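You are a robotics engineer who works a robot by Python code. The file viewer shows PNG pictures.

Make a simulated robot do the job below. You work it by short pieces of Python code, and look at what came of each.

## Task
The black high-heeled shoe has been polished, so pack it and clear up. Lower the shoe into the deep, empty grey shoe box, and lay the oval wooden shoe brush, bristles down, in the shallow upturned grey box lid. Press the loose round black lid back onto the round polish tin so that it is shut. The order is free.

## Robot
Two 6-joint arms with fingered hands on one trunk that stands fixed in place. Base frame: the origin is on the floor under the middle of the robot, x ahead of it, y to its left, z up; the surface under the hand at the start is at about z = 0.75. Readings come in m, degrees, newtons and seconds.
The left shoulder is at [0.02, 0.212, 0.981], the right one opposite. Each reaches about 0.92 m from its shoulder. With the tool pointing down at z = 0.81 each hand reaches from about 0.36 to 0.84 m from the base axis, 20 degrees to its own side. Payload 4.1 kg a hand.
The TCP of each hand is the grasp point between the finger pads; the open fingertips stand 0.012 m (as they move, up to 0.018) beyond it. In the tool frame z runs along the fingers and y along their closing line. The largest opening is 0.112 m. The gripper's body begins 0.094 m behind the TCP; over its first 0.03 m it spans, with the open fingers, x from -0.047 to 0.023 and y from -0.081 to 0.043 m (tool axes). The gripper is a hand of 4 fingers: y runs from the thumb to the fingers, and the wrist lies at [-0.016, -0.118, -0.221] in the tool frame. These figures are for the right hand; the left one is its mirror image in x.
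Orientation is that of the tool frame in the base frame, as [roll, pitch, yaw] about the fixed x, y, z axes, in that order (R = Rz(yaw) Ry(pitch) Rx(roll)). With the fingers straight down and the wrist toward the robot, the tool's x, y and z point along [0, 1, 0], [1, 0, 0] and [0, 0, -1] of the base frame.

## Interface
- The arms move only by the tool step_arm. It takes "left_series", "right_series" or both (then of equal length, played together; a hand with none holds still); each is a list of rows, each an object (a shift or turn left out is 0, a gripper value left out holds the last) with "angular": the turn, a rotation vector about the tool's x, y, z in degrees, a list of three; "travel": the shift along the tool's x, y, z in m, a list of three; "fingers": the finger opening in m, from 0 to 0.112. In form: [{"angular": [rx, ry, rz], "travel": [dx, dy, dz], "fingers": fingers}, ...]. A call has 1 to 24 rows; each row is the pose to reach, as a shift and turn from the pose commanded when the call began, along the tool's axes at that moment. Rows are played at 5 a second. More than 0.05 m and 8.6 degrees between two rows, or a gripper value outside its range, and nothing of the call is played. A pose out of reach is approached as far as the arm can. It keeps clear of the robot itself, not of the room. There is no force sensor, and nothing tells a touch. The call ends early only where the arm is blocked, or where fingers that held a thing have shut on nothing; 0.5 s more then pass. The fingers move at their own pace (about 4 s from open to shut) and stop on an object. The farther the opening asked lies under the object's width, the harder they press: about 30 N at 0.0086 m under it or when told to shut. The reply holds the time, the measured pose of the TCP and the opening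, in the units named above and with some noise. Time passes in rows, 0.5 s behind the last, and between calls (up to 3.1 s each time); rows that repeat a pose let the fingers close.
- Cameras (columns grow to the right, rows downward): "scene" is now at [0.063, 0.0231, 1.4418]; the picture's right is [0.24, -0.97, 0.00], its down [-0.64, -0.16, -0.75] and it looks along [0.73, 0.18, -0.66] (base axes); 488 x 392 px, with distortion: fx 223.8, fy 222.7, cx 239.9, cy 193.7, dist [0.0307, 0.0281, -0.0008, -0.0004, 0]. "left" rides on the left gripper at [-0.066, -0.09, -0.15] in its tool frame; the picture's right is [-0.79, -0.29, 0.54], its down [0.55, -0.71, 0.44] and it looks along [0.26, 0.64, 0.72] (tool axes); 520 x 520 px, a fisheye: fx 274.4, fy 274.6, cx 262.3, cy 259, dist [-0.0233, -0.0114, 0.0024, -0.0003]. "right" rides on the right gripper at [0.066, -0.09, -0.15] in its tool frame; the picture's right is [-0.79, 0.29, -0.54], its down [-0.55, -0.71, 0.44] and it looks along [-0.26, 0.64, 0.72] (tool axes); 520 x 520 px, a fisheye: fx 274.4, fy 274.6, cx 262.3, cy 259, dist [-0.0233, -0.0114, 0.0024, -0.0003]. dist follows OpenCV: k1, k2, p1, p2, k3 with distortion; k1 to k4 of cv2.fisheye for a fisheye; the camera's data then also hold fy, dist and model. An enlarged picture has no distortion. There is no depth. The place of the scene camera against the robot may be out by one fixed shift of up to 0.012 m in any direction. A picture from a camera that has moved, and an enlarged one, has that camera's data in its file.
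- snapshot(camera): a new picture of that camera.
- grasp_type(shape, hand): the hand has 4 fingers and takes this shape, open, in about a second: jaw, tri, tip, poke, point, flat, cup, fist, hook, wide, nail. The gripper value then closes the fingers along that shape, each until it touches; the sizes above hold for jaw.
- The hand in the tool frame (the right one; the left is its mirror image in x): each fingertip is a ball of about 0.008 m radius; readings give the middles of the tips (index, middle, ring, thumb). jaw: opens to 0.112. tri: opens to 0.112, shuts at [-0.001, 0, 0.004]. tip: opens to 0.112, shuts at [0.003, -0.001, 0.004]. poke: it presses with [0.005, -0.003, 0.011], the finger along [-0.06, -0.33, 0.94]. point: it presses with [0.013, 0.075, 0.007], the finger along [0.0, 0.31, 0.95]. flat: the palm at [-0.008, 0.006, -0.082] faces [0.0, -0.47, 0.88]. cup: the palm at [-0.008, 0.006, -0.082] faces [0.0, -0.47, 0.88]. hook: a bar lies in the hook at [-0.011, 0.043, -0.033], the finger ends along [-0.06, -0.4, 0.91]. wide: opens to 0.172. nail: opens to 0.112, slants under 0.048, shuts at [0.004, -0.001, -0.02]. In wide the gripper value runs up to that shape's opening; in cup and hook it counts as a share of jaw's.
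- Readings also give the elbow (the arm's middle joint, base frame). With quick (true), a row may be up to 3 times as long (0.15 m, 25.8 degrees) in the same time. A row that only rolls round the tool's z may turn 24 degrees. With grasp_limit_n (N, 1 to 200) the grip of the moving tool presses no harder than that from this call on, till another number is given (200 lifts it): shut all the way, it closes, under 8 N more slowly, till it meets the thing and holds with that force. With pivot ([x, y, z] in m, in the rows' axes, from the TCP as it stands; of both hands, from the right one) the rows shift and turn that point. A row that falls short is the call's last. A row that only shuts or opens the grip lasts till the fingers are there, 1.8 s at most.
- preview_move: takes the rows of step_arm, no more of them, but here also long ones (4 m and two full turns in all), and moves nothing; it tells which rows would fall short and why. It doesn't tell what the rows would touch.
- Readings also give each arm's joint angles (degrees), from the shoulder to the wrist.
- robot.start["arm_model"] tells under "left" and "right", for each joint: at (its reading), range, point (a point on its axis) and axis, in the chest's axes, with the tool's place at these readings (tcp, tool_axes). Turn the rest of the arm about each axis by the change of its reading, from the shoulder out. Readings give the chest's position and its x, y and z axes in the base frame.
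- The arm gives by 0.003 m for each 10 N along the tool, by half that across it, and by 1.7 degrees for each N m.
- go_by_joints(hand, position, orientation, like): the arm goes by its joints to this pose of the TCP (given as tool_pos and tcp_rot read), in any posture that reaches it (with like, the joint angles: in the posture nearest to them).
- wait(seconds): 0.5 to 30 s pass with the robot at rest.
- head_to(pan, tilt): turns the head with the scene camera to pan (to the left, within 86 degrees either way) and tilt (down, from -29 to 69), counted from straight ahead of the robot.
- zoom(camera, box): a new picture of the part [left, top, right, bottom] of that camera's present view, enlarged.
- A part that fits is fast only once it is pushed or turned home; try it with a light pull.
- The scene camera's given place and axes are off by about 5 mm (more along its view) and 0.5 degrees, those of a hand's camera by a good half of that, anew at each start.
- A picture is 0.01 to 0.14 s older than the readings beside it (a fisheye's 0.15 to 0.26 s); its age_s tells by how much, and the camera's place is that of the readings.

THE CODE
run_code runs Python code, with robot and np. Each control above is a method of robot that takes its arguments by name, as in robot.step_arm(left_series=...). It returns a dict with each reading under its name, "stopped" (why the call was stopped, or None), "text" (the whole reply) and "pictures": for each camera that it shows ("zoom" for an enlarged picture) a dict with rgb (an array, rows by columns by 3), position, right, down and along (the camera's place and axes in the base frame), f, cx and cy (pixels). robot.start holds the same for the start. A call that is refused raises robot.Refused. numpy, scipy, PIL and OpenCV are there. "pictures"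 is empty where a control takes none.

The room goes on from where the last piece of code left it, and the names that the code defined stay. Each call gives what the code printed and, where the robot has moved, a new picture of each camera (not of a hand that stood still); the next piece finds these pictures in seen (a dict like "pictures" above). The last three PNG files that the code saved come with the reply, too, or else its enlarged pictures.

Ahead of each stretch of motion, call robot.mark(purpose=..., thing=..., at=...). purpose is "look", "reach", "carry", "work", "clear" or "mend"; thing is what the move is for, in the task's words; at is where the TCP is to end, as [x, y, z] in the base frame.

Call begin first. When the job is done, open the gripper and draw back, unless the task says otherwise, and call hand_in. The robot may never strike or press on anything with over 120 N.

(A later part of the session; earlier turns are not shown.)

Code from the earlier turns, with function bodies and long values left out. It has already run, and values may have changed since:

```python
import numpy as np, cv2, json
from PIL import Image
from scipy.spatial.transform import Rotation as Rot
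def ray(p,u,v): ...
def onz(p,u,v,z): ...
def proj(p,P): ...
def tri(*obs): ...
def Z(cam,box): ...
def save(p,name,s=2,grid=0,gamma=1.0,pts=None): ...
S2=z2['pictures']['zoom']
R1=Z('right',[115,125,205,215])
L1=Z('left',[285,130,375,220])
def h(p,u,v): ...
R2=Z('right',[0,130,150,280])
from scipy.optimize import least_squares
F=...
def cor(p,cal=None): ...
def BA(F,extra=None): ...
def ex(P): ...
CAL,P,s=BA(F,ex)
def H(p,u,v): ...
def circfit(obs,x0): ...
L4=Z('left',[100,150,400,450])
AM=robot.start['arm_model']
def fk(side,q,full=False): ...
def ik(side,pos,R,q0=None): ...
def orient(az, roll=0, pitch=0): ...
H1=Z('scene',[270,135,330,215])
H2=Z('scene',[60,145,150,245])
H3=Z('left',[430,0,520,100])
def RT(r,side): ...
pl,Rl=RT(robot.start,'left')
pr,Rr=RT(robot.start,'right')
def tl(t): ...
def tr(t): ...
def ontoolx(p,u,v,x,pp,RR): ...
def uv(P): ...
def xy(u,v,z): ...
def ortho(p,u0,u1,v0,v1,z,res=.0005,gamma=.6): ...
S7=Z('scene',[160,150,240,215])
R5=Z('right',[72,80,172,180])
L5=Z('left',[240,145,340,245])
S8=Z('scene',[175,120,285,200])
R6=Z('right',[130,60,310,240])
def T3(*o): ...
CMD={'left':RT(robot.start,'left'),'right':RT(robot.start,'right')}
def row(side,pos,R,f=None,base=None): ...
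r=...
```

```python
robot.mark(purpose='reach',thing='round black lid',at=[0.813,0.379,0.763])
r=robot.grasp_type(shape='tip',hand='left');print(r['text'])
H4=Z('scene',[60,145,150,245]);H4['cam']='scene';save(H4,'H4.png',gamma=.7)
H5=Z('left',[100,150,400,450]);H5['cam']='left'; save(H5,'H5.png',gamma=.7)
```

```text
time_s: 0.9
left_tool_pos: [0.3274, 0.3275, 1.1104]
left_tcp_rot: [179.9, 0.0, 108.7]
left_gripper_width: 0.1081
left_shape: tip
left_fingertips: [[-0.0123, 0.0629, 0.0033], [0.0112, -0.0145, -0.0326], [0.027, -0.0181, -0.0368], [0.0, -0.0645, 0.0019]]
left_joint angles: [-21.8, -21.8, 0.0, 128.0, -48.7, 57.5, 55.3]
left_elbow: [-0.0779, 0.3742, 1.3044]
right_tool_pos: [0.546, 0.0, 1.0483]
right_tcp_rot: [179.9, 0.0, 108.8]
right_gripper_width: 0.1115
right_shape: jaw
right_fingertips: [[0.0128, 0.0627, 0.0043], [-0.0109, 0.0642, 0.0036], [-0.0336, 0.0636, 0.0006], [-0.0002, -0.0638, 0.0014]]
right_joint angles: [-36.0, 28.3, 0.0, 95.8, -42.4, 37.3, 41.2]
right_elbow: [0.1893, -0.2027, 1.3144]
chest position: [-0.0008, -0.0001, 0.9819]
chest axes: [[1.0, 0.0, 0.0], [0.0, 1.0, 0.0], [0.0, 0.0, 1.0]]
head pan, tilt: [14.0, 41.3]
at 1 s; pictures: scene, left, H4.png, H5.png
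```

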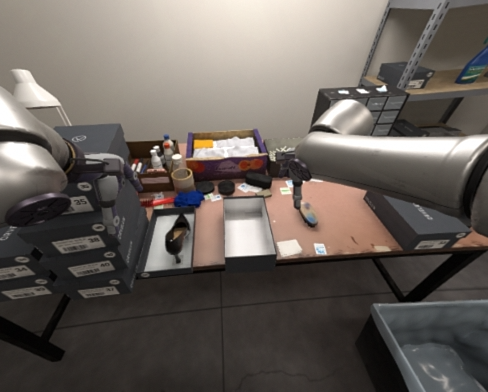

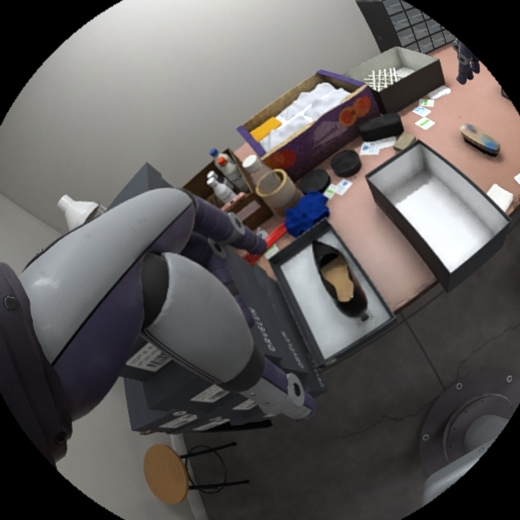

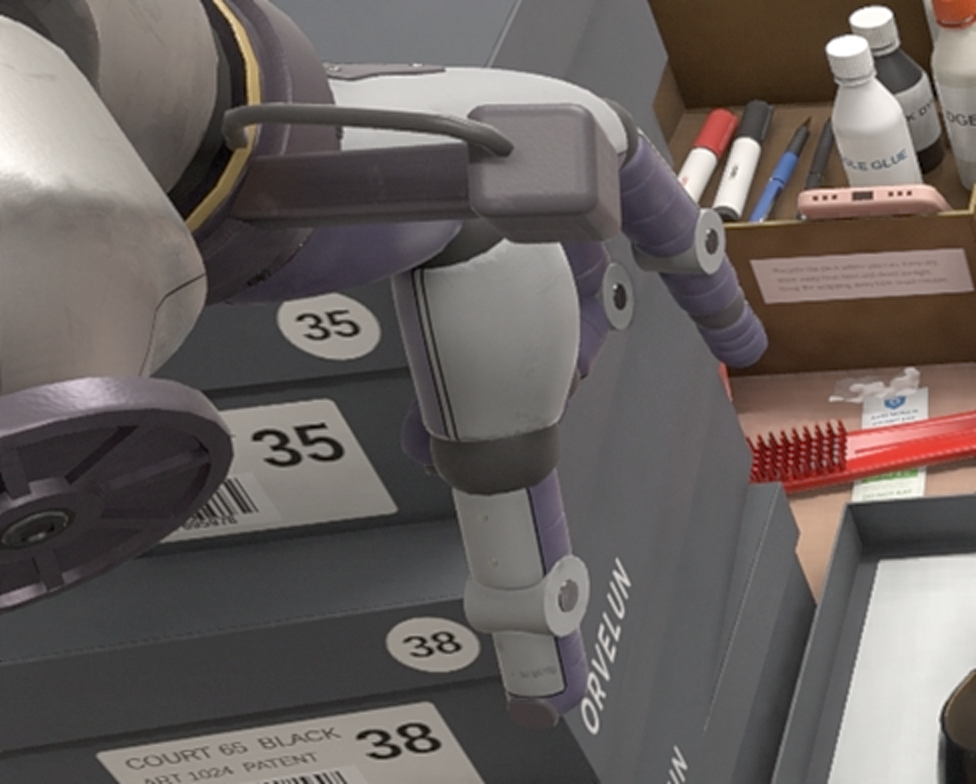

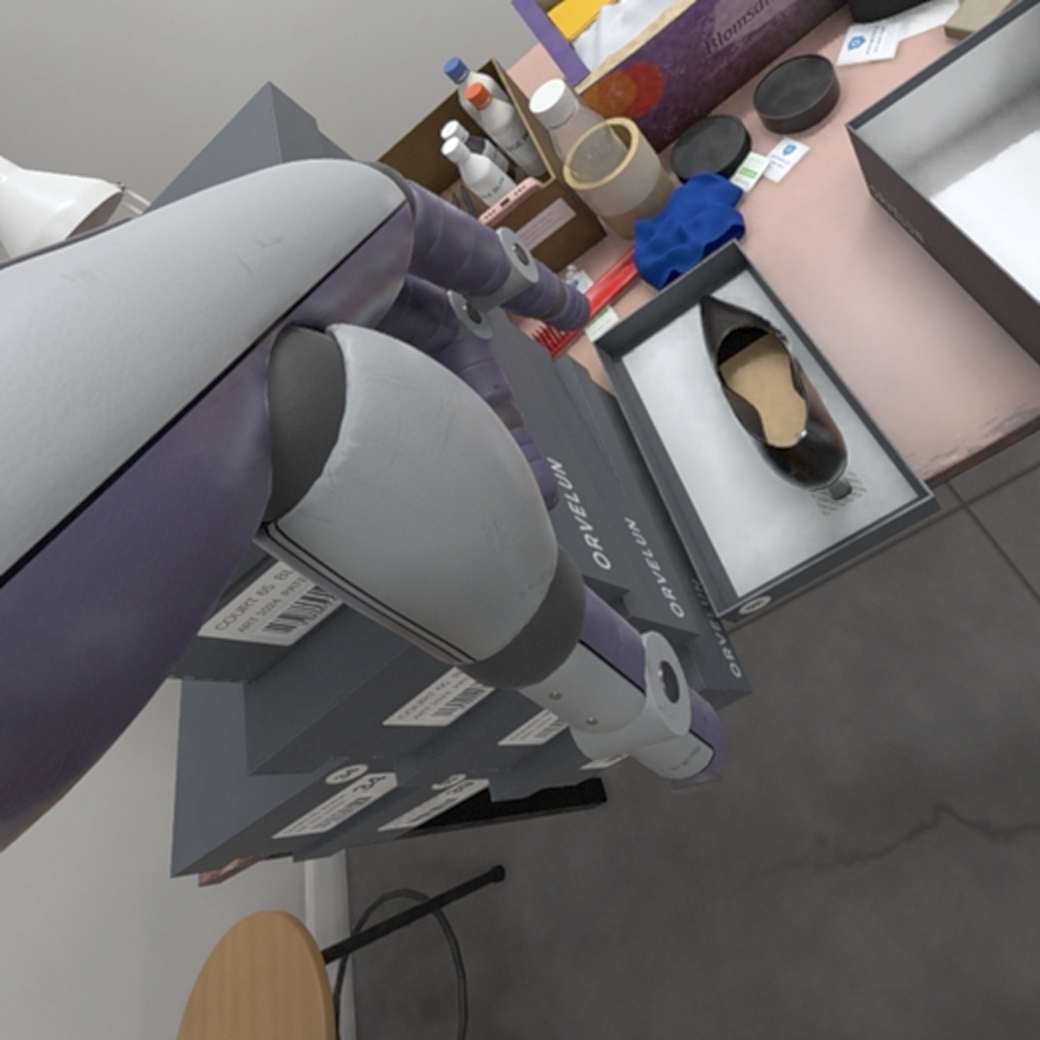

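```python
from scipy.interpolate import BSpline
for s_ in('left','right'):
    CMD[s_]=(np.array(AM[s_]['tcp'])+np.array([0,0,.981]),np.array(AM[s_]['tool_axes']).T)
CMD={'left':(np.array([.3274,.3276,1.1104]),orient(18.75)),'right':(np.array([.546,0,1.0483]),orient(18.75))}
LAST=r; FING={'left':.112,'right':.112}
def path(side,wps,step=.04,astep=7.5,n=None,ease=True):
    # smooth curve from the commanded pose; wps=[(pos,R,fingers)], inner ones are control points
    p0,R0=CMD[side]
    C=[np.r_[p0,0,0,0,FING[side]]]
    for p,R,f in wps: C.append(np.r_[p,Rot.from_matrix(R0.T@R).as_rotvec(degrees=True),C[-1][6] if f is None else f])
    C=np.array(C);k=min(2,len(C)-1)
    t=np.r_[[0]*k,np.linspace(0,1,len(C)-k+1),[1]*k]
    D=BSpline(t,C,k)(np.linspace(0,1,600))
    ds=np.maximum(np.linalg.norm(np.diff(D[:,:3],axis=0),axis=1)/step,np.linalg.norm(np.diff(D[:,3:6],axis=0),axis=1)/astep)+1e-9
    S=np.r_[0,np.cumsum(ds)]
    if n is None: n=int(np.ceil(S[-1]+(2 if ease else 0)))
    w=np.array([min(1,(i+1)/3,(n-i)/3) if ease else 1 for i in range(n)]);s=np.cumsum(w)/w.sum()*S[-1]
    out=[]
    for si in s:
        d=np.array([np.interp(si,S,D[:,j]) for j in range(7)])
        out.append((d[:3],R0@Rot.from_rotvec(d[3:6],degrees=True).as_matrix(),float(np.clip(d[6],0,.112))))
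    return out
def rows(side,P): return [row(side,*p) for p in P]
def show(r,side):
    print('t',r['time_s'],'stopped',r['stopped']);p,R=RT(r,side)
    print(side,'pos',p,'uv',uv(p),'err',p-CMD[side][0],'rot err',Rot.from_matrix(CMD[side][1].T@R).as_rotvec(degrees=True).round(2),'w',r[side+'_gripper_width'],'q',r[side+'_joint angles'])
    print('tips',r[side+'_fingertips']);print('tips uv',uv(p+np.array(r[side+'_fingertips'])@R.T).round(4).tolist())
def go(left=None,right=None,**kw):
    global LAST
    a={}
    if left:a['left_series']=rows('left',left)
    if right:a['right_series']=rows('right',right)
    r=robot.step_arm(**a,**kw);LAST=r
    for s,P in(('left',left),('right',right)):
        if P:
            CMD[s]=(P[-1][0],P[-1][1]);FING[s]=P[-1][2] if P[-1][2] is not None else FING[s];show(r,s)
    if r['stopped'] or 'short' in r['text']:print(r['text'])
    return r
def check(side,P,every=2):
    q=LAST[side+'_joint angles']
    for i,(p,R,f) in enumerate(P):
        q,e=ik(side,p,R,q);pts=fk(side,q,True)[2]
        if i%every==0 or i==len(P)-1:print(i,'tcp',uv(p).round(3),'q',q.round(0),'e%.4f'%e,'elb',uv(pts[3]).round(2),'wr',uv(pts[5]).round(2))
    print(robot.preview_move(**{side+'_series':rows(side,P[:24])})['text'])
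Rd=orient(30,4,2)
tipI=np.array([-.0123,.0629,.0033])
hov=xy(.885,.074,.815)-Rd@tipI
Pp=path('left',[(xy(.76,.08,1.0),Rd,None),(hov,Rd,None)],step=.045)
check('left',Pp)
```

```text
0 tcp [0.433 0.191 1.106] q [-20. -20.   0. 127. -50.  56.  56.] e0.0000 elb [0.06 0.37 1.31] wr [0.31 0.21 1.33]
2 tcp [0.499 0.169 1.082] q [-13.  -8.   0. 124. -56.  47.  61.] e0.0000 elb [0.12 0.32 1.33] wr [0.38 0.18 1.3 ]
4 tcp [0.577 0.143 1.049] q [ -8.   5.   0. 117. -63.  42.  68.] e0.0000 elb [0.2  0.28 1.33] wr [0.45 0.14 1.27]
6 tcp [0.651 0.12  1.008] q [ -5.  19.   0. 107. -69.  40.  74.] e0.0000 elb [0.27 0.24 1.31] wr [0.53 0.11 1.23]
8 tcp [0.721 0.099 0.958] q [ -2.  32.   0.  94. -72.  39.  76.] e0.0000 elb [0.34 0.2  1.26] wr [0.6  0.08 1.18]
10 tcp [0.78  0.083 0.895] q [  0.  46.   0.  80. -73.  39.  76.] e0.0000 elb [0.39 0.17 1.2 ] wr [0.66 0.06 1.11]
12 tcp [0.816 0.075 0.831] q [  3.  56.   0.  70. -74.  37.  76.] e0.0000 elb [0.43 0.15 1.14] wr [0.69 0.05 1.05]
13 tcp [0.821 0.075 0.817] q [  4.  58.   0.  68. -75.  36.  76.] e0.0000 elb [0.43 0.15 1.13] wr [0.7  0.05 1.03]
every row is in reach
left fingertips at the last pose, as now bent (base frame): [[0.806, 0.372, 0.813], [0.729, 0.351, 0.849], [0.717, 0.362, 0.854], [0.691, 0.319, 0.811]]
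at 1 s; pictures: scene
```

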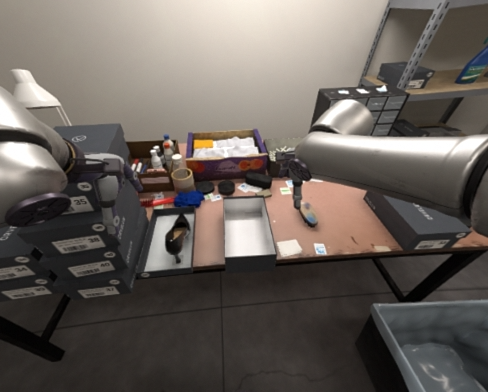

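```python
hov=xy(.885,.074,.812)-Rd@np.array([-.0115,.056,.005])
Pp=path('left',[(xy(.76,.08,1.0),Rd,.104),(hov,Rd,.098)],step=.045)
robot.mark(purpose='reach',thing='round black lid',at=hov.tolist())
r=go(left=Pp)
def ZP(cam,Pw,half,name=None,gamma=.6,pts=None):
    p=robot.snapshot(camera=cam)['pictures'][cam];p['cam']=cam
    c=proj(cor(p),Pw)[0];hh,ww=p['rgb'].shape[:2];hx=half*ww/hh
    cx=np.clip(c[0],hx,ww-hx);cy=np.clip(c[1],half,hh-half)
    z=Z(cam,[int(cx-hx),int(cy-half),int(cx+hx),int(cy+half)]);z['cam']=cam
    if name: save(z,name,gamma=gamma,pts=None if pts is None else proj(cor(z),pts))
    return z
def circ(c,r_,n=36): 
    t=np.linspace(0,2*np.pi,n,endpoint=False);return np.array(c)+r_*np.stack([np.cos(t),np.sin(t),0*t],1)
def tips(side,r=None):
    r=r or LAST;p,R=RT(r,side);return p+np.array(r[side+'_fingertips'])@R.T
ov=np.vstack([circ([.8325,.2787,.771],.0413),circ([.8132,.3783,.764],.0385),tips('left')])
A1=ZP('left',xy(.87,.03,.76),95,'A1.png',pts=ov)
A2=ZP('right',xy(.84,.06,.80),50,'A2.png',pts=ov)
A3=ZP('scene',xy(.86,.04,.78),33,'A3.png',pts=ov)
rA=r
```

```text
t 4.3 stopped None
left pos [0.7535 0.3533 0.8163] uv [0.8289 0.0743 0.8163] err [ 0.0014 -0.0005  0.0005] rot err [ 0.08 -0.01  0.34] w 0.0993 q [3.4, 59.8, 0.0, 64.2, -71.3, 37.1, 72.1]
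tips [[-0.0105, 0.0525, 0.0056], [0.0112, -0.0166, -0.0357], [0.0271, -0.022, -0.0464], [0.0004, -0.054, 0.0042]]
tips uv [[0.8825, 0.0732, 0.8117], [0.8099, 0.0799, 0.8521], [0.8017, 0.0938, 0.8637], [0.7757, 0.0659, 0.8104]]
at 4 s; pictures: scene, left, A1.png, A2.png, A3.png
```

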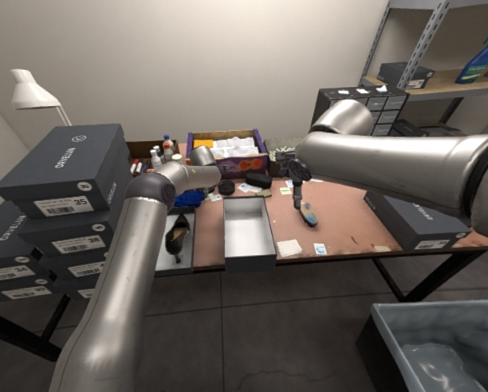

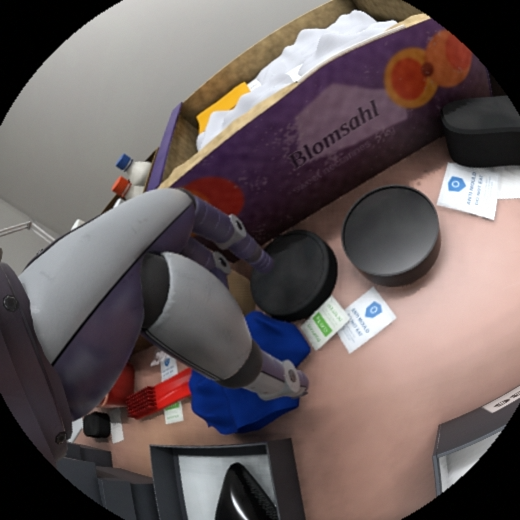

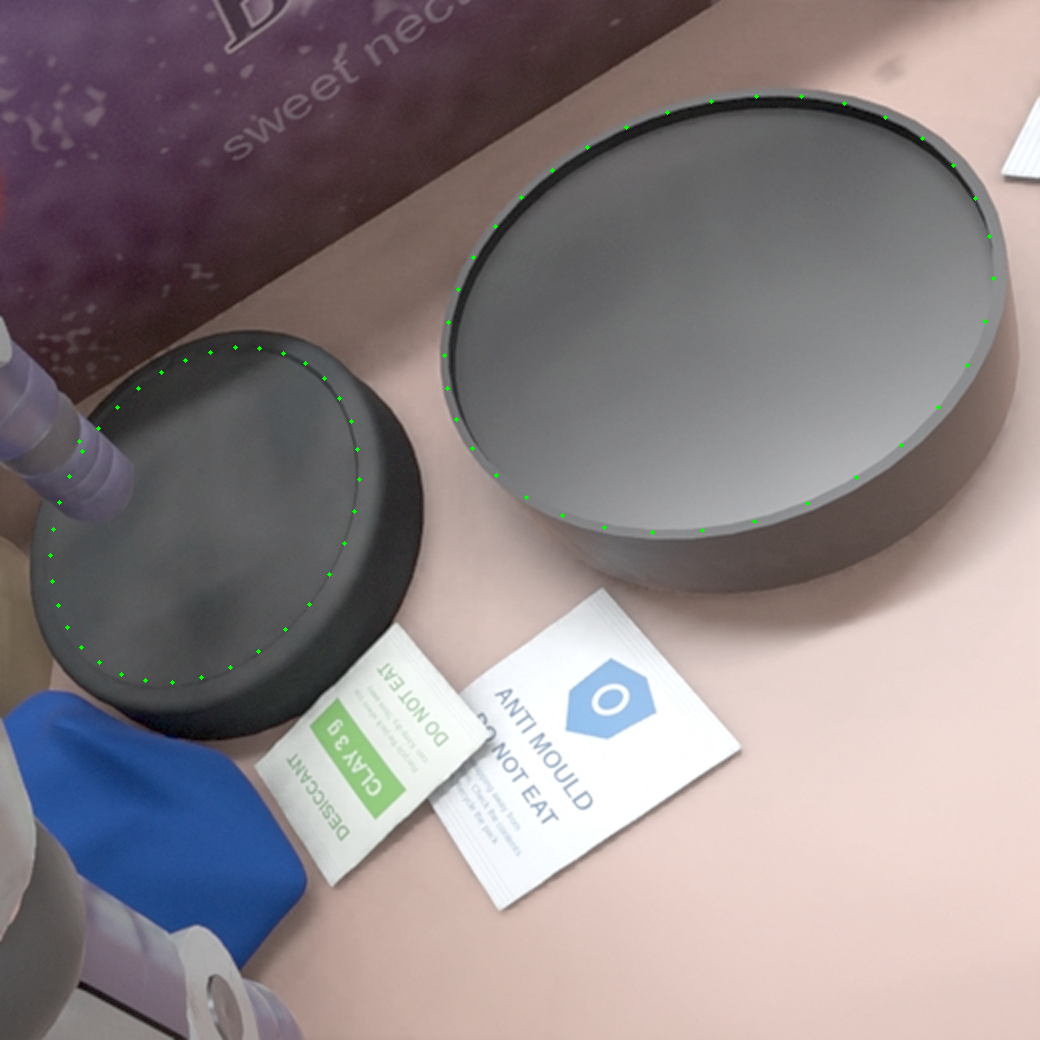

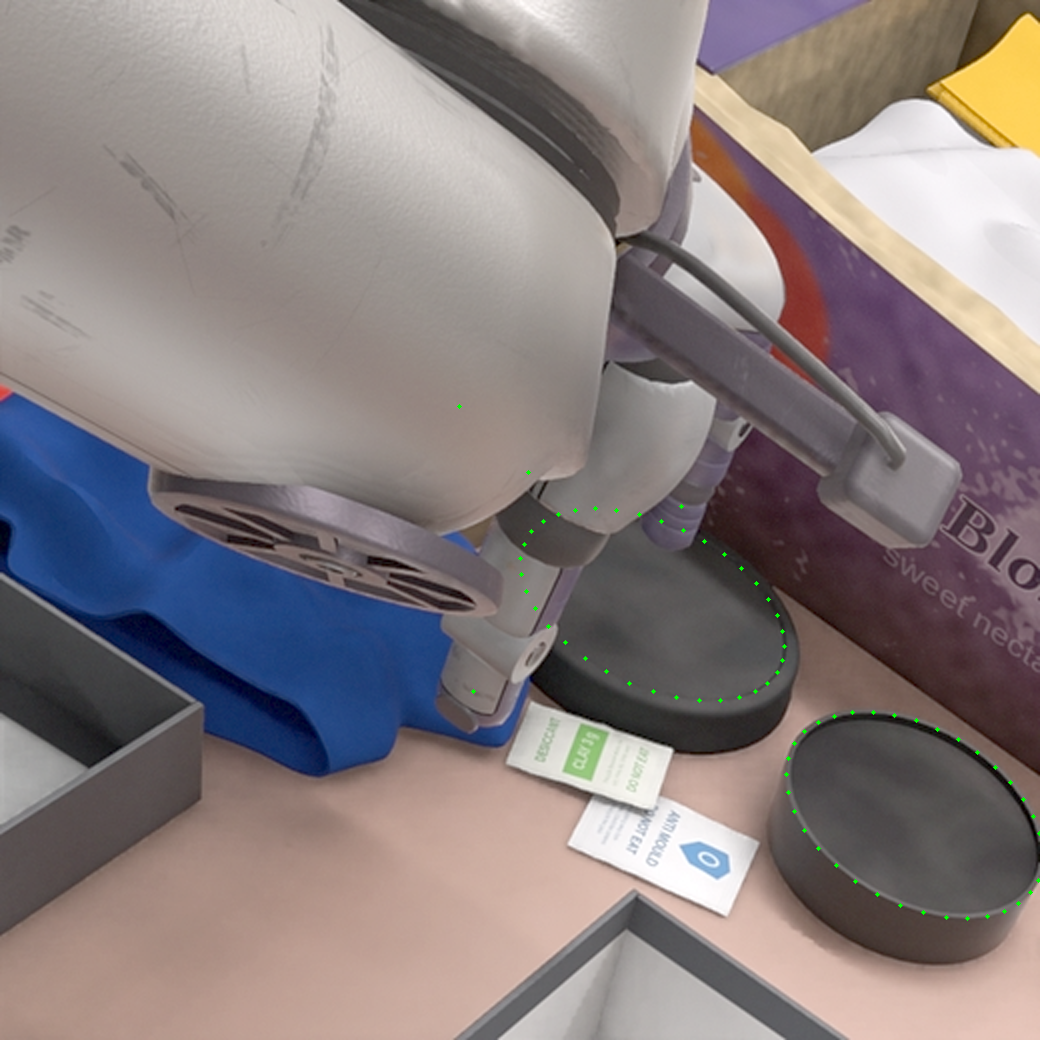

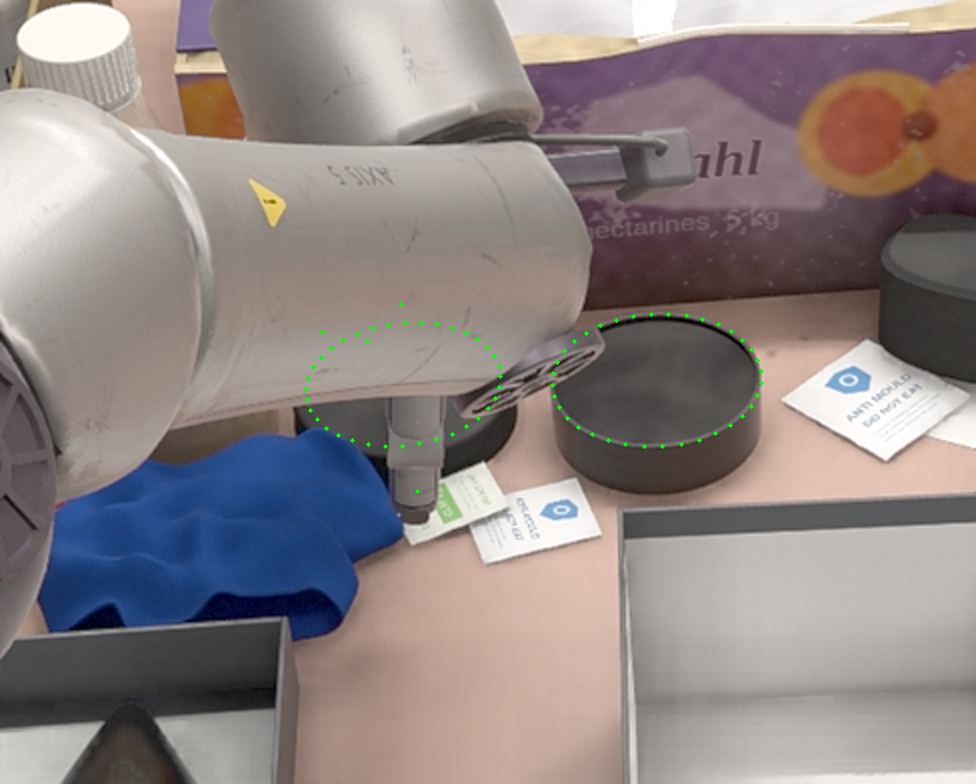

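```python
sn=robot.snapshot(camera='left');print(sn['text'],sn.keys());print({a:b for a,b in sn['pictures']['left'].items() if a!='rgb'})
print({a:b for a,b in A1.items() if a!='rgb'})
pv=robot.preview_move(left_series=[{}]);print(pv['text'])
tp=tips('left')
B1=ZP('left',tp[0],43,'B1.png',pts=tp)
B2=ZP('left',tp[3],43,'B2.png',pts=tp)
B3=ZP('right',xy(.84,.06,.80),43,'B3.png',pts=tp)
```

```text
taken dict_keys(['stopped', 'text', 'taken', 'pictures'])
{'position': array([0.7091, 0.2382, 0.9585]), 'right': array([ 0.1435, -0.7869, -0.6001]), 'down': array([-0.8928,  0.1586, -0.4215]), 'along': array([ 0.4269,  0.5962, -0.6799]), 'f': 274.4, 'cx': 262.3, 'cy': 259.0, 'fy': 274.6, 'dist': array([-0.0233, -0.0114,  0.0024, -0.0003]), 'model': 'fisheye', 'age_s': 0.19}
{'position': array([0.7091, 0.2382, 0.9585]), 'right': array([ 0.1435, -0.7869, -0.6001]), 'down': array([-0.8928,  0.1586, -0.4215]), 'along': array([ 0.4269,  0.5962, -0.6799]), 'f': 602.4, 'cx': 40.7, 'cy': 229.1, 'age_s': 0.19, 'cam': 'left'}
every row is in reach
left fingertips at the last pose, as now bent (base frame): [[0.803, 0.371, 0.81], [0.733, 0.352, 0.851], [0.72, 0.362, 0.862], [0.706, 0.327, 0.809]]
at 4 s; pictures: scene, B1.png, B2.png, B3.png
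```

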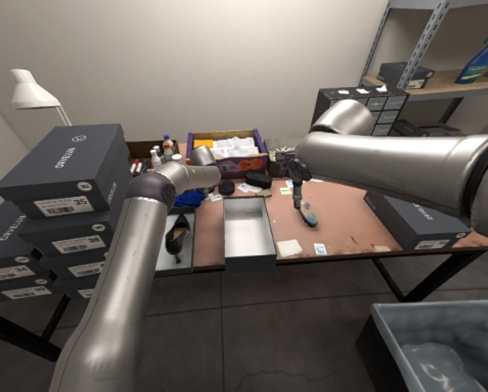

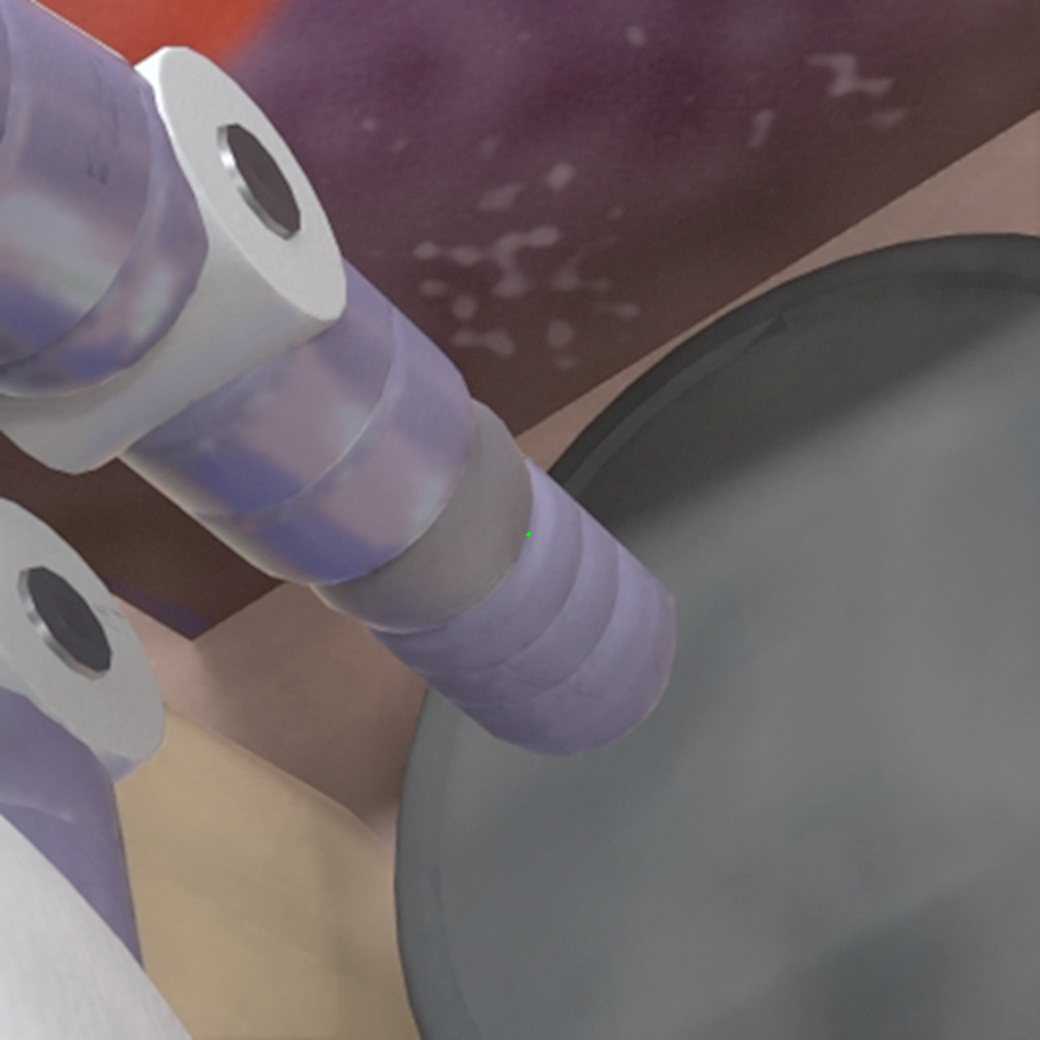

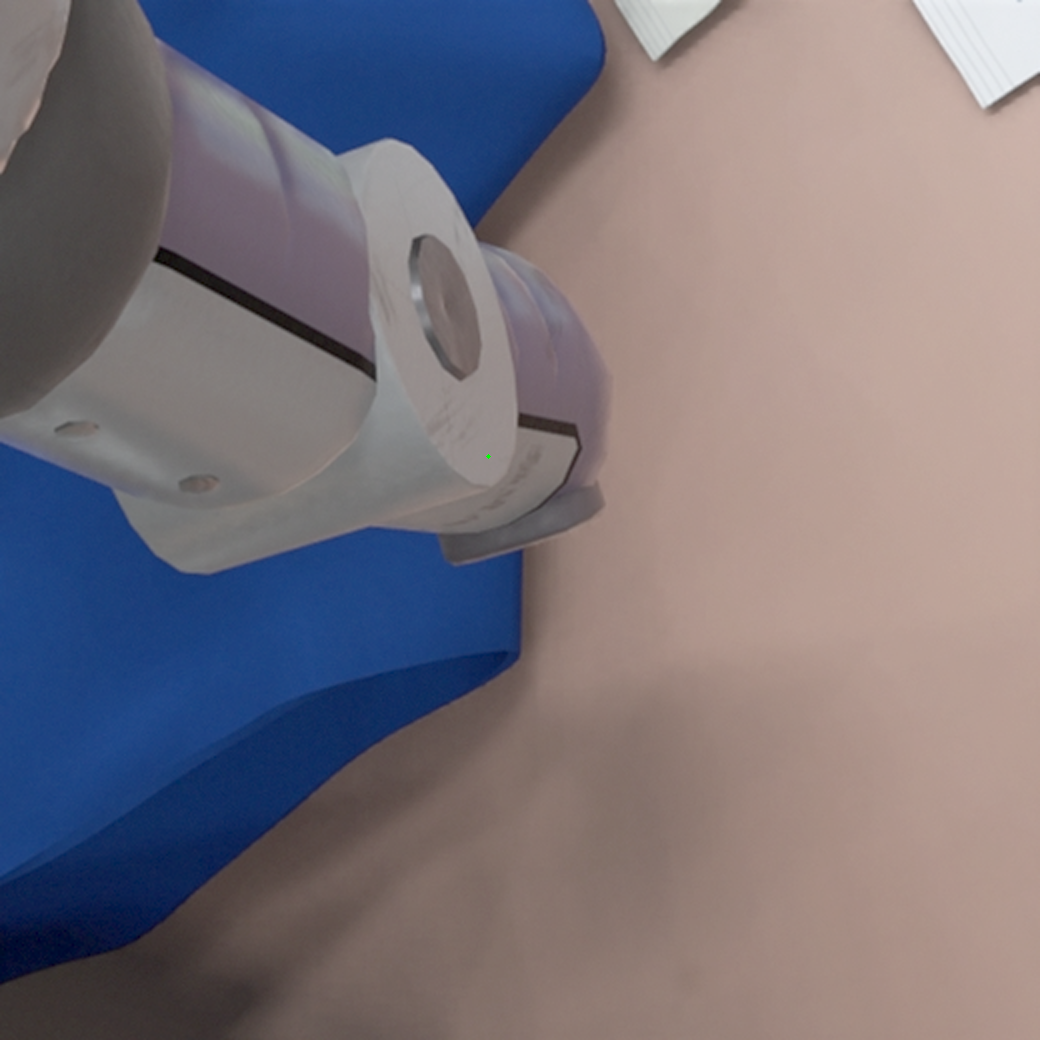

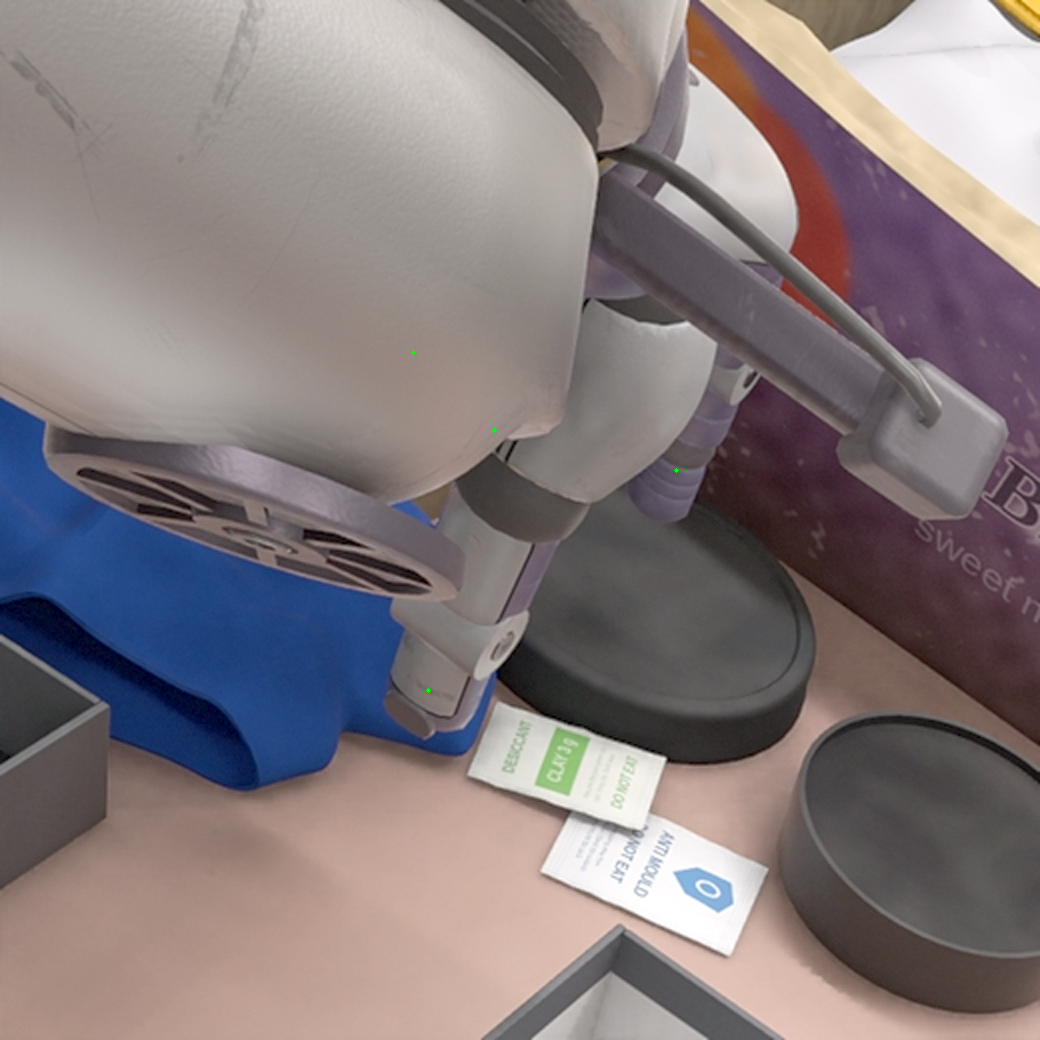

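```python
F['shield'].append(h(A1,611,699));F['c1'].append(h(A1,742,749));F['c2'].append(h(A1,501,910));F['am'].append(h(A1,1002,175));F['B'].append(h(A1,229,55))
F['g1']=[h(R1,468,552),h(L1,473,670),h(S2,386,427),h(A1,396,623)]
F['g2']=[h(R1,443,630),h(L1,551,698),h(S2,413,473),h(A1,494,731)]
F['g3']=[h(R1,252,571),h(L1,461,828),h(S2,311,513),h(A1,333,886)]
F['g4']=[h(R1,283,491),h(A1,255,768)]
F['mark']=[h(R1,988,732),h(L1,766,239),h(A1,890,68)]
A4=ZP('left',P['lidFR'],45,'A4.png',pts=[P['lidFR'],P['lidFL']])
A5=ZP('left',P['boxFL'],45,'A5.png',pts=[P['boxFL']])
F['it']=[h(B1,564,645),h(B3,661,492)]
F['hubT']=[h(B2,450,306),h(B3,502,646)]
F['hubI']=[h(B1,265,180),h(B3,750,380)]
F['nail']=[h(B2,530,545),h(B3,407,720),h(A3,414,523)]
def ex2(P): return ex(P)+list((P['it']-tp[0])/.003)+[(P['mark'][2]-P['spot'][2])/.0005]
CAL2,P2,s=BA(F,ex2)
print(s.cost,len(s.fun))
for c in CAL2: print(c,CAL2[c][:3],np.degrees(CAL2[c][3:]))
for n in P2: print(n,uv(P2[n]))
p_,R_=RT(rA,'left')
for n in('it','hubT','hubI','nail'):print(n,(P2[n]-p_)@R_)
```

```text
482.9453633036681 200
scene [0.0021 0.0021 0.0072] [-0.2164 -0.0694  0.0692]
left [-0.0008 -0.0032  0.0043] [-0.2305 -0.3549  0.4335]
right [ 0.0012  0.0001 -0.0041] [0.0304 0.46   0.0703]
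shield [0.8322 0.0173 0.7474]
c1 [0.8171 0.0023 0.7472]
c2 [0.8055 0.0471 0.7474]
boxFL [ 0.7259 -0.0044  0.8415]
am [ 0.891  -0.0745  0.7463]
B [0.9605 0.024  0.8069]
boxFR [ 0.7198 -0.1641  0.8413]
boxNL [0.4522 0.0054 0.8418]
boxNR [ 0.447  -0.1549  0.8417]
lidFR [0.7482 0.1147 0.7821]
lidFL [0.7479 0.2822 0.7826]
lidNR [0.4669 0.1145 0.7829]
lidNRb [0.4672 0.1144 0.7487]
lidNL [0.4675 0.2827 0.7827]
paperFL [0.7375 0.2723 0.7484]
spot [ 0.6596 -0.2032  0.7498]
clothFL [ 0.5533 -0.1881  0.7531]
clothNR [ 0.5077 -0.2679  0.7595]
boxNLb [0.4521 0.0046 0.7495]
g1 [0.8596 0.047  0.7511]
g2 [0.8332 0.0371 0.7509]
g3 [0.8183 0.0751 0.7477]
g4 [0.8442 0.0842 0.7489]
mark [ 0.9188 -0.0746  0.752 ]
it [0.8788 0.0731 0.8091]
hubT [0.7841 0.0561 0.8281]
hubI [0.886  0.0626 0.8495]
nail [0.7752 0.069  0.8009]
it [-0.0102  0.0487  0.0081]
hubT [-0.0094 -0.0468 -0.014 ]
hubI [-0.0188  0.0554 -0.0328]
nail [ 0.0029 -0.0543  0.0139]
at 4 s; pictures: A4.png, A5.png
```

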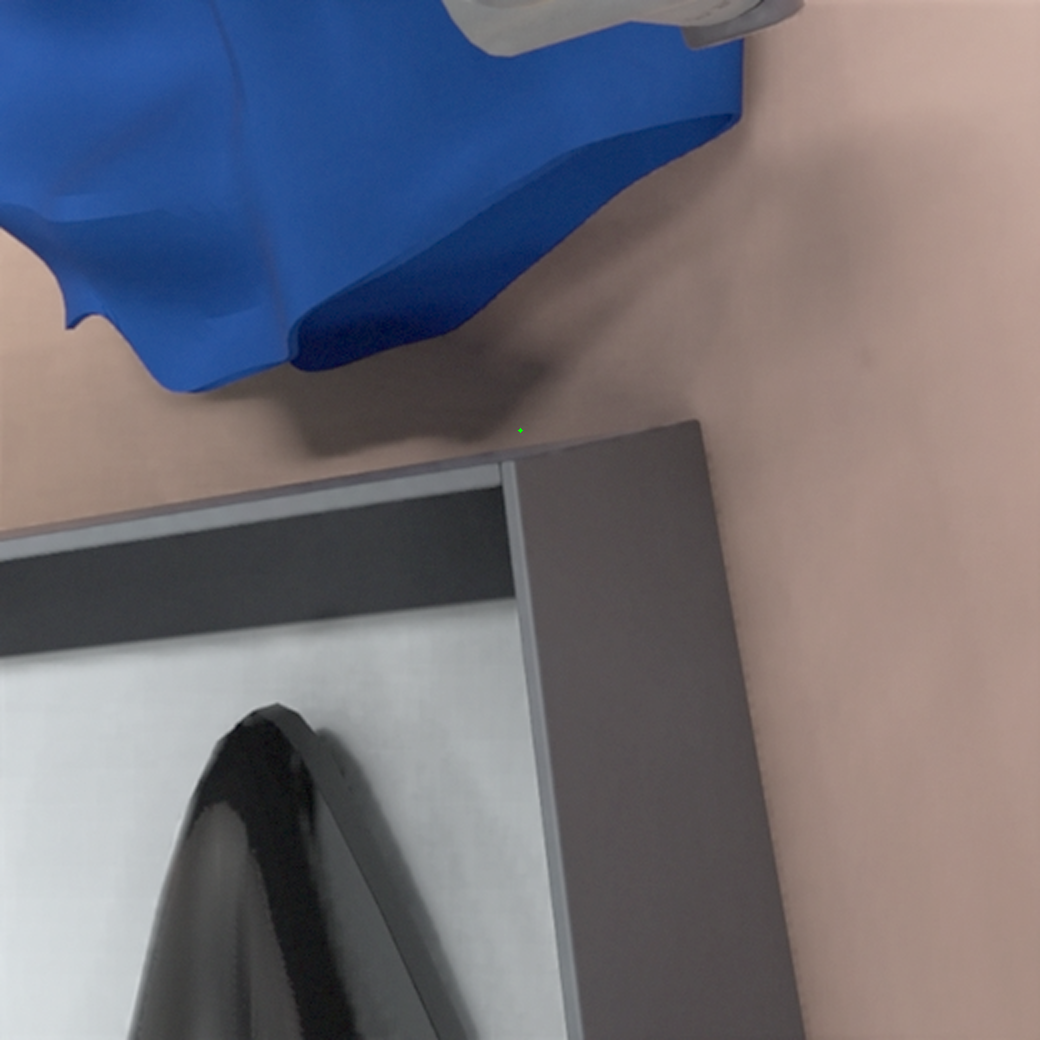

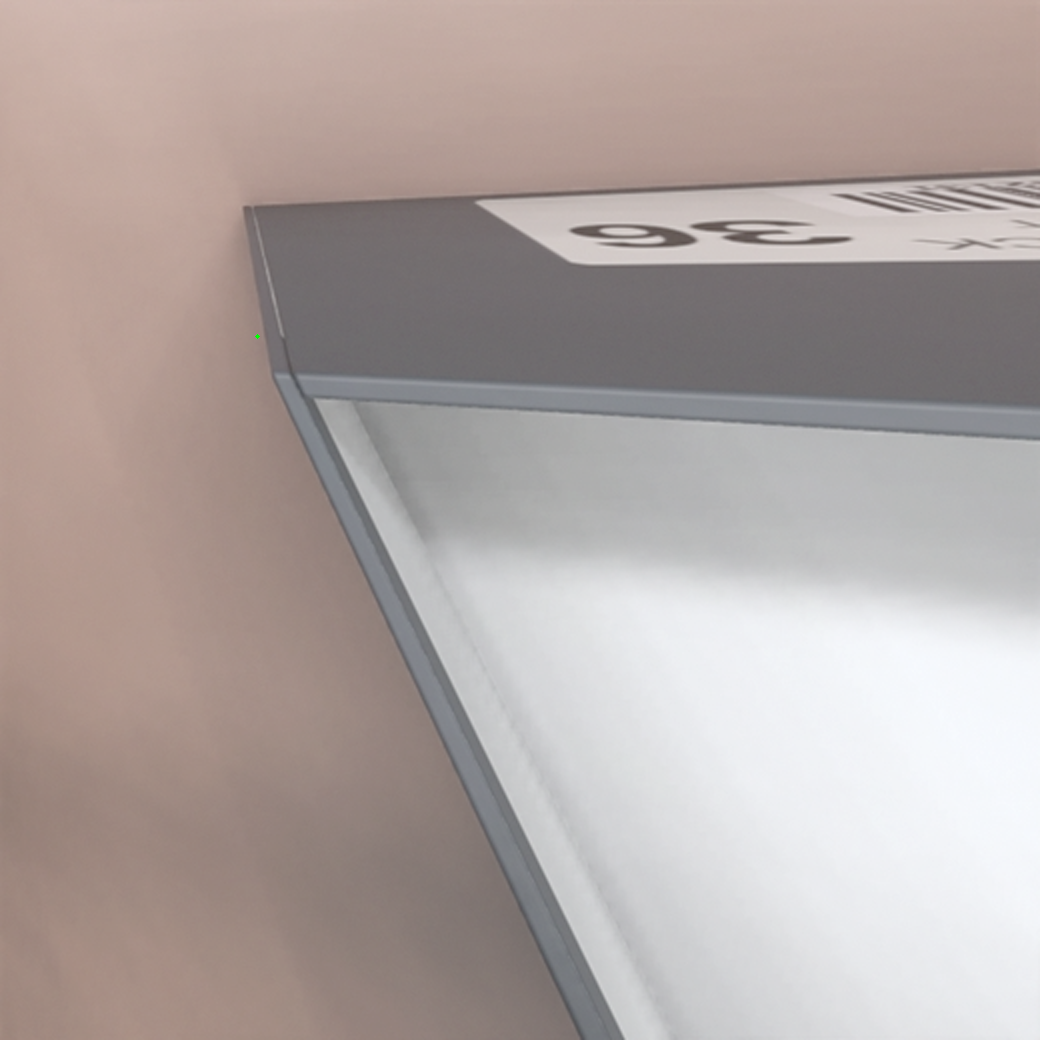

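```python
del F['mark'],F['nail']
F['lidFR'].append(h(A4,514,461));F['boxFL'].append(h(A5,273,374))
F['lidFRb']=[h(A4,699,419),h(R2,817,550),h(A2,201,797)]
F['boxFLb']=[h(A5,244,206),h(L1,939,835)]
def BA(F,extra=None):
    names=list(F)
    X0=np.concatenate([np.zeros(18)]+[tri(*F[n])[0] for n in names])
    def res(x):
        cal={'scene':x[:6],'left':x[6:12],'right':x[12:18]}
        r=[x[:3]/.007,x[3:6]/np.radians(.4),x[6:9]/.002,x[9:12]/np.radians(.25),x[12:15]/.002,x[15:18]/np.radians(.25)]
        P={n:x[18+3*i:21+3*i] for i,n in enumerate(names)}
        cc={}
        for n in names:
            for p,u,v in F[n]:
                if id(p) not in cc: cc[id(p)]=cor(p,cal)
                r.append((proj(cc[id(p)],P[n])[0]-[u,v])/np.hypot(.7,p['f']*.0003/np.linalg.norm(P[n]-p['position'])))
        if extra: r.append(np.array(extra(P)))
        return np.concatenate(r)
    s=least_squares(res,X0,x_scale=.01,loss='soft_l1',f_scale=2,max_nfev=25)
    x=s.x
    return {'scene':x[:6],'left':x[6:12],'right':x[12:18]},{n:x[18+3*i:21+3*i] for i,n in enumerate(names)},s
def ex2(P): return ex(P)+list((P['it']-tp[0])/.003)+[(P[k][2]-P['spot'][2])/.0007 for k in('lidFRb','boxFLb')]
CAL2,P2,s=BA(F,ex2)
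print(s.cost,len(s.fun),np.abs(s.fun).max())
for c in CAL2: print(c,CAL2[c][:3],np.degrees(CAL2[c][3:]))
for n in P2: print(n,uv(P2[n]))
for n in('it','hubT','hubI'):print(n,(P2[n]-p_)@R_)
CAL=CAL2;P=P2
def tinfit():
    o=[H(R1,*a) for a in[(611,590),(625,545),(715,502),(800,523),(880,580),(944,695),(915,748),(840,769),(750,750),(660,680)]]+[H(L1,*a) for a in[(479,470),(510,395),(600,318),(715,283),(780,307),(800,360),(760,445),(670,514),(570,541),(505,522)]]+[H(S2,*a) for a in[(456,345),(565,274),(673,340),(565,412)]]+[H(A1,*a) for a in[(440,355),(775,89),(1007,270),(660,538),(900,452),(500,482),(560,157),(950,143)]]*2
    return circfit(o,[.82,.28,.77,.04])
x,e=tinfit();TIN=x[:3];print('tin',x,uv(x[:3]),e)
o=[H(R1,*a) for a in[(270,320),(290,270),(612,420),(590,465),(520,490),(430,475),(330,415),(560,325)]]+[H(L1,*a) for a in[(172,700),(200,625),(435,600),(400,540),(400,680),(200,752)]]+[H(S2,*a) for a in[(203,355),(404,345),(305,409)]]+[H(A1,*a) for a in[(359,470),(170,683),(290,624),(300,360),(48,560),(340,550)]]*2
x,e=circfit(o,[.8,.36,.765,.038]);LID=x[:3];print('lid',x,uv(x[:3]),e)
```

```text
26.82471662623189 203 2.2805920550313625
scene [0.0029 0.0027 0.009 ] [-0.1584 -0.0668 -0.1116]
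left [-0.0011 -0.0007  0.0046] [ 0.0368 -0.1374  0.1966]
right [ 0.002  -0.     -0.0025] [ 0.0838  0.3738 -0.0983]
shield [0.8295 0.0164 0.7506]
c1 [0.8153 0.0016 0.7493]
c2 [0.8037 0.0459 0.7493]
boxFL [ 0.7247 -0.0054  0.8429]
am [ 0.8878 -0.0744  0.7496]
B [0.954  0.0229 0.8109]
boxFR [ 0.7189 -0.1645  0.8428]
boxNL [0.4525 0.0037 0.8426]
boxNR [ 0.4475 -0.1561  0.843 ]
lidFR [0.747  0.1131 0.783 ]
lidFL [0.7461 0.28   0.7833]
lidNR [0.4667 0.1126 0.7833]
lidNRb [0.4671 0.1126 0.7486]
lidNL [0.4667 0.2801 0.7834]
paperFL [0.7351 0.2695 0.7501]
spot [ 0.6615 -0.2044  0.7486]
clothFL [ 0.5539 -0.189   0.7539]
clothNR [ 0.5073 -0.268   0.7631]
boxNLb [0.453  0.0027 0.7485]
g1 [0.8561 0.0455 0.7545]
g2 [0.8305 0.0359 0.7539]
g3 [0.8161 0.0736 0.75  ]
g4 [0.8424 0.0832 0.75  ]
it [0.8761 0.0721 0.8101]
hubT [0.7822 0.0552 0.8297]
hubI [0.881  0.061  0.8512]
lidFRb [0.7473 0.113  0.7488]
boxFLb [ 0.7254 -0.0052  0.7486]
it [-0.0106  0.0459  0.007 ]
hubT [-0.0099 -0.0487 -0.0157]
hubI [-0.0195  0.0502 -0.0347]
tin [0.8329 0.278  0.7732 0.0414] [ 0.8777 -0.0237  0.7732] 0.002134088362766677
lid [0.8141 0.3774 0.7657 0.0383] [0.8941 0.0762 0.7657] 0.0015333112122602605
at 4 s; pictures: none, as the robot has not moved
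```

```python
p0=CMD['left'][0]
pd=p0+xy(.004,.001,-.0398)
dd=xy(np.cos(np.radians(201)),np.sin(np.radians(201)),0)
Pp=[(p0+(pd-p0)*s,Rd,None) for s in(.25,.6,.85,.96,1)]+[(pd+dd*d,Rd,None) for d in(.002,.006,.010,.013)]
robot.mark(purpose='work',thing='round black lid',at=Pp[-1][0].tolist())
r=go(left=Pp)
ov=np.vstack([circ(TIN,.0414),circ(LID,.0383),tips('left')]+[P[k] for k in('g1','g2','g3','g4','c1','c2')])
C1=ZP('left',xy(.86,.045,.76),105,'C1.png',pts=ov)
C2=ZP('right',xy(.86,.04,.77),43,'C2.png',pts=ov)
```

```text
t 6.6 stopped None
left pos [0.7484 0.3488 0.7772] uv [0.8226 0.0718 0.7772] err [0.0027 0.0012 0.0012] rot err [-0.32 -0.31  0.33] w 0.0978 q [5.3, 61.1, 0.0, 69.9, -82.5, 33.8, 84.2]
tips [[-0.0111, 0.0581, 0.0045], [0.0109, -0.0151, -0.0346], [0.0269, -0.0211, -0.0459], [0.0002, -0.0581, 0.0031]]
tips uv [[0.8818, 0.0709, 0.7743], [0.8048, 0.0776, 0.8118], [0.7959, 0.0915, 0.8239], [0.7654, 0.0625, 0.7718]]
at 7 s; pictures: scene, left, C1.png, C2.png
```

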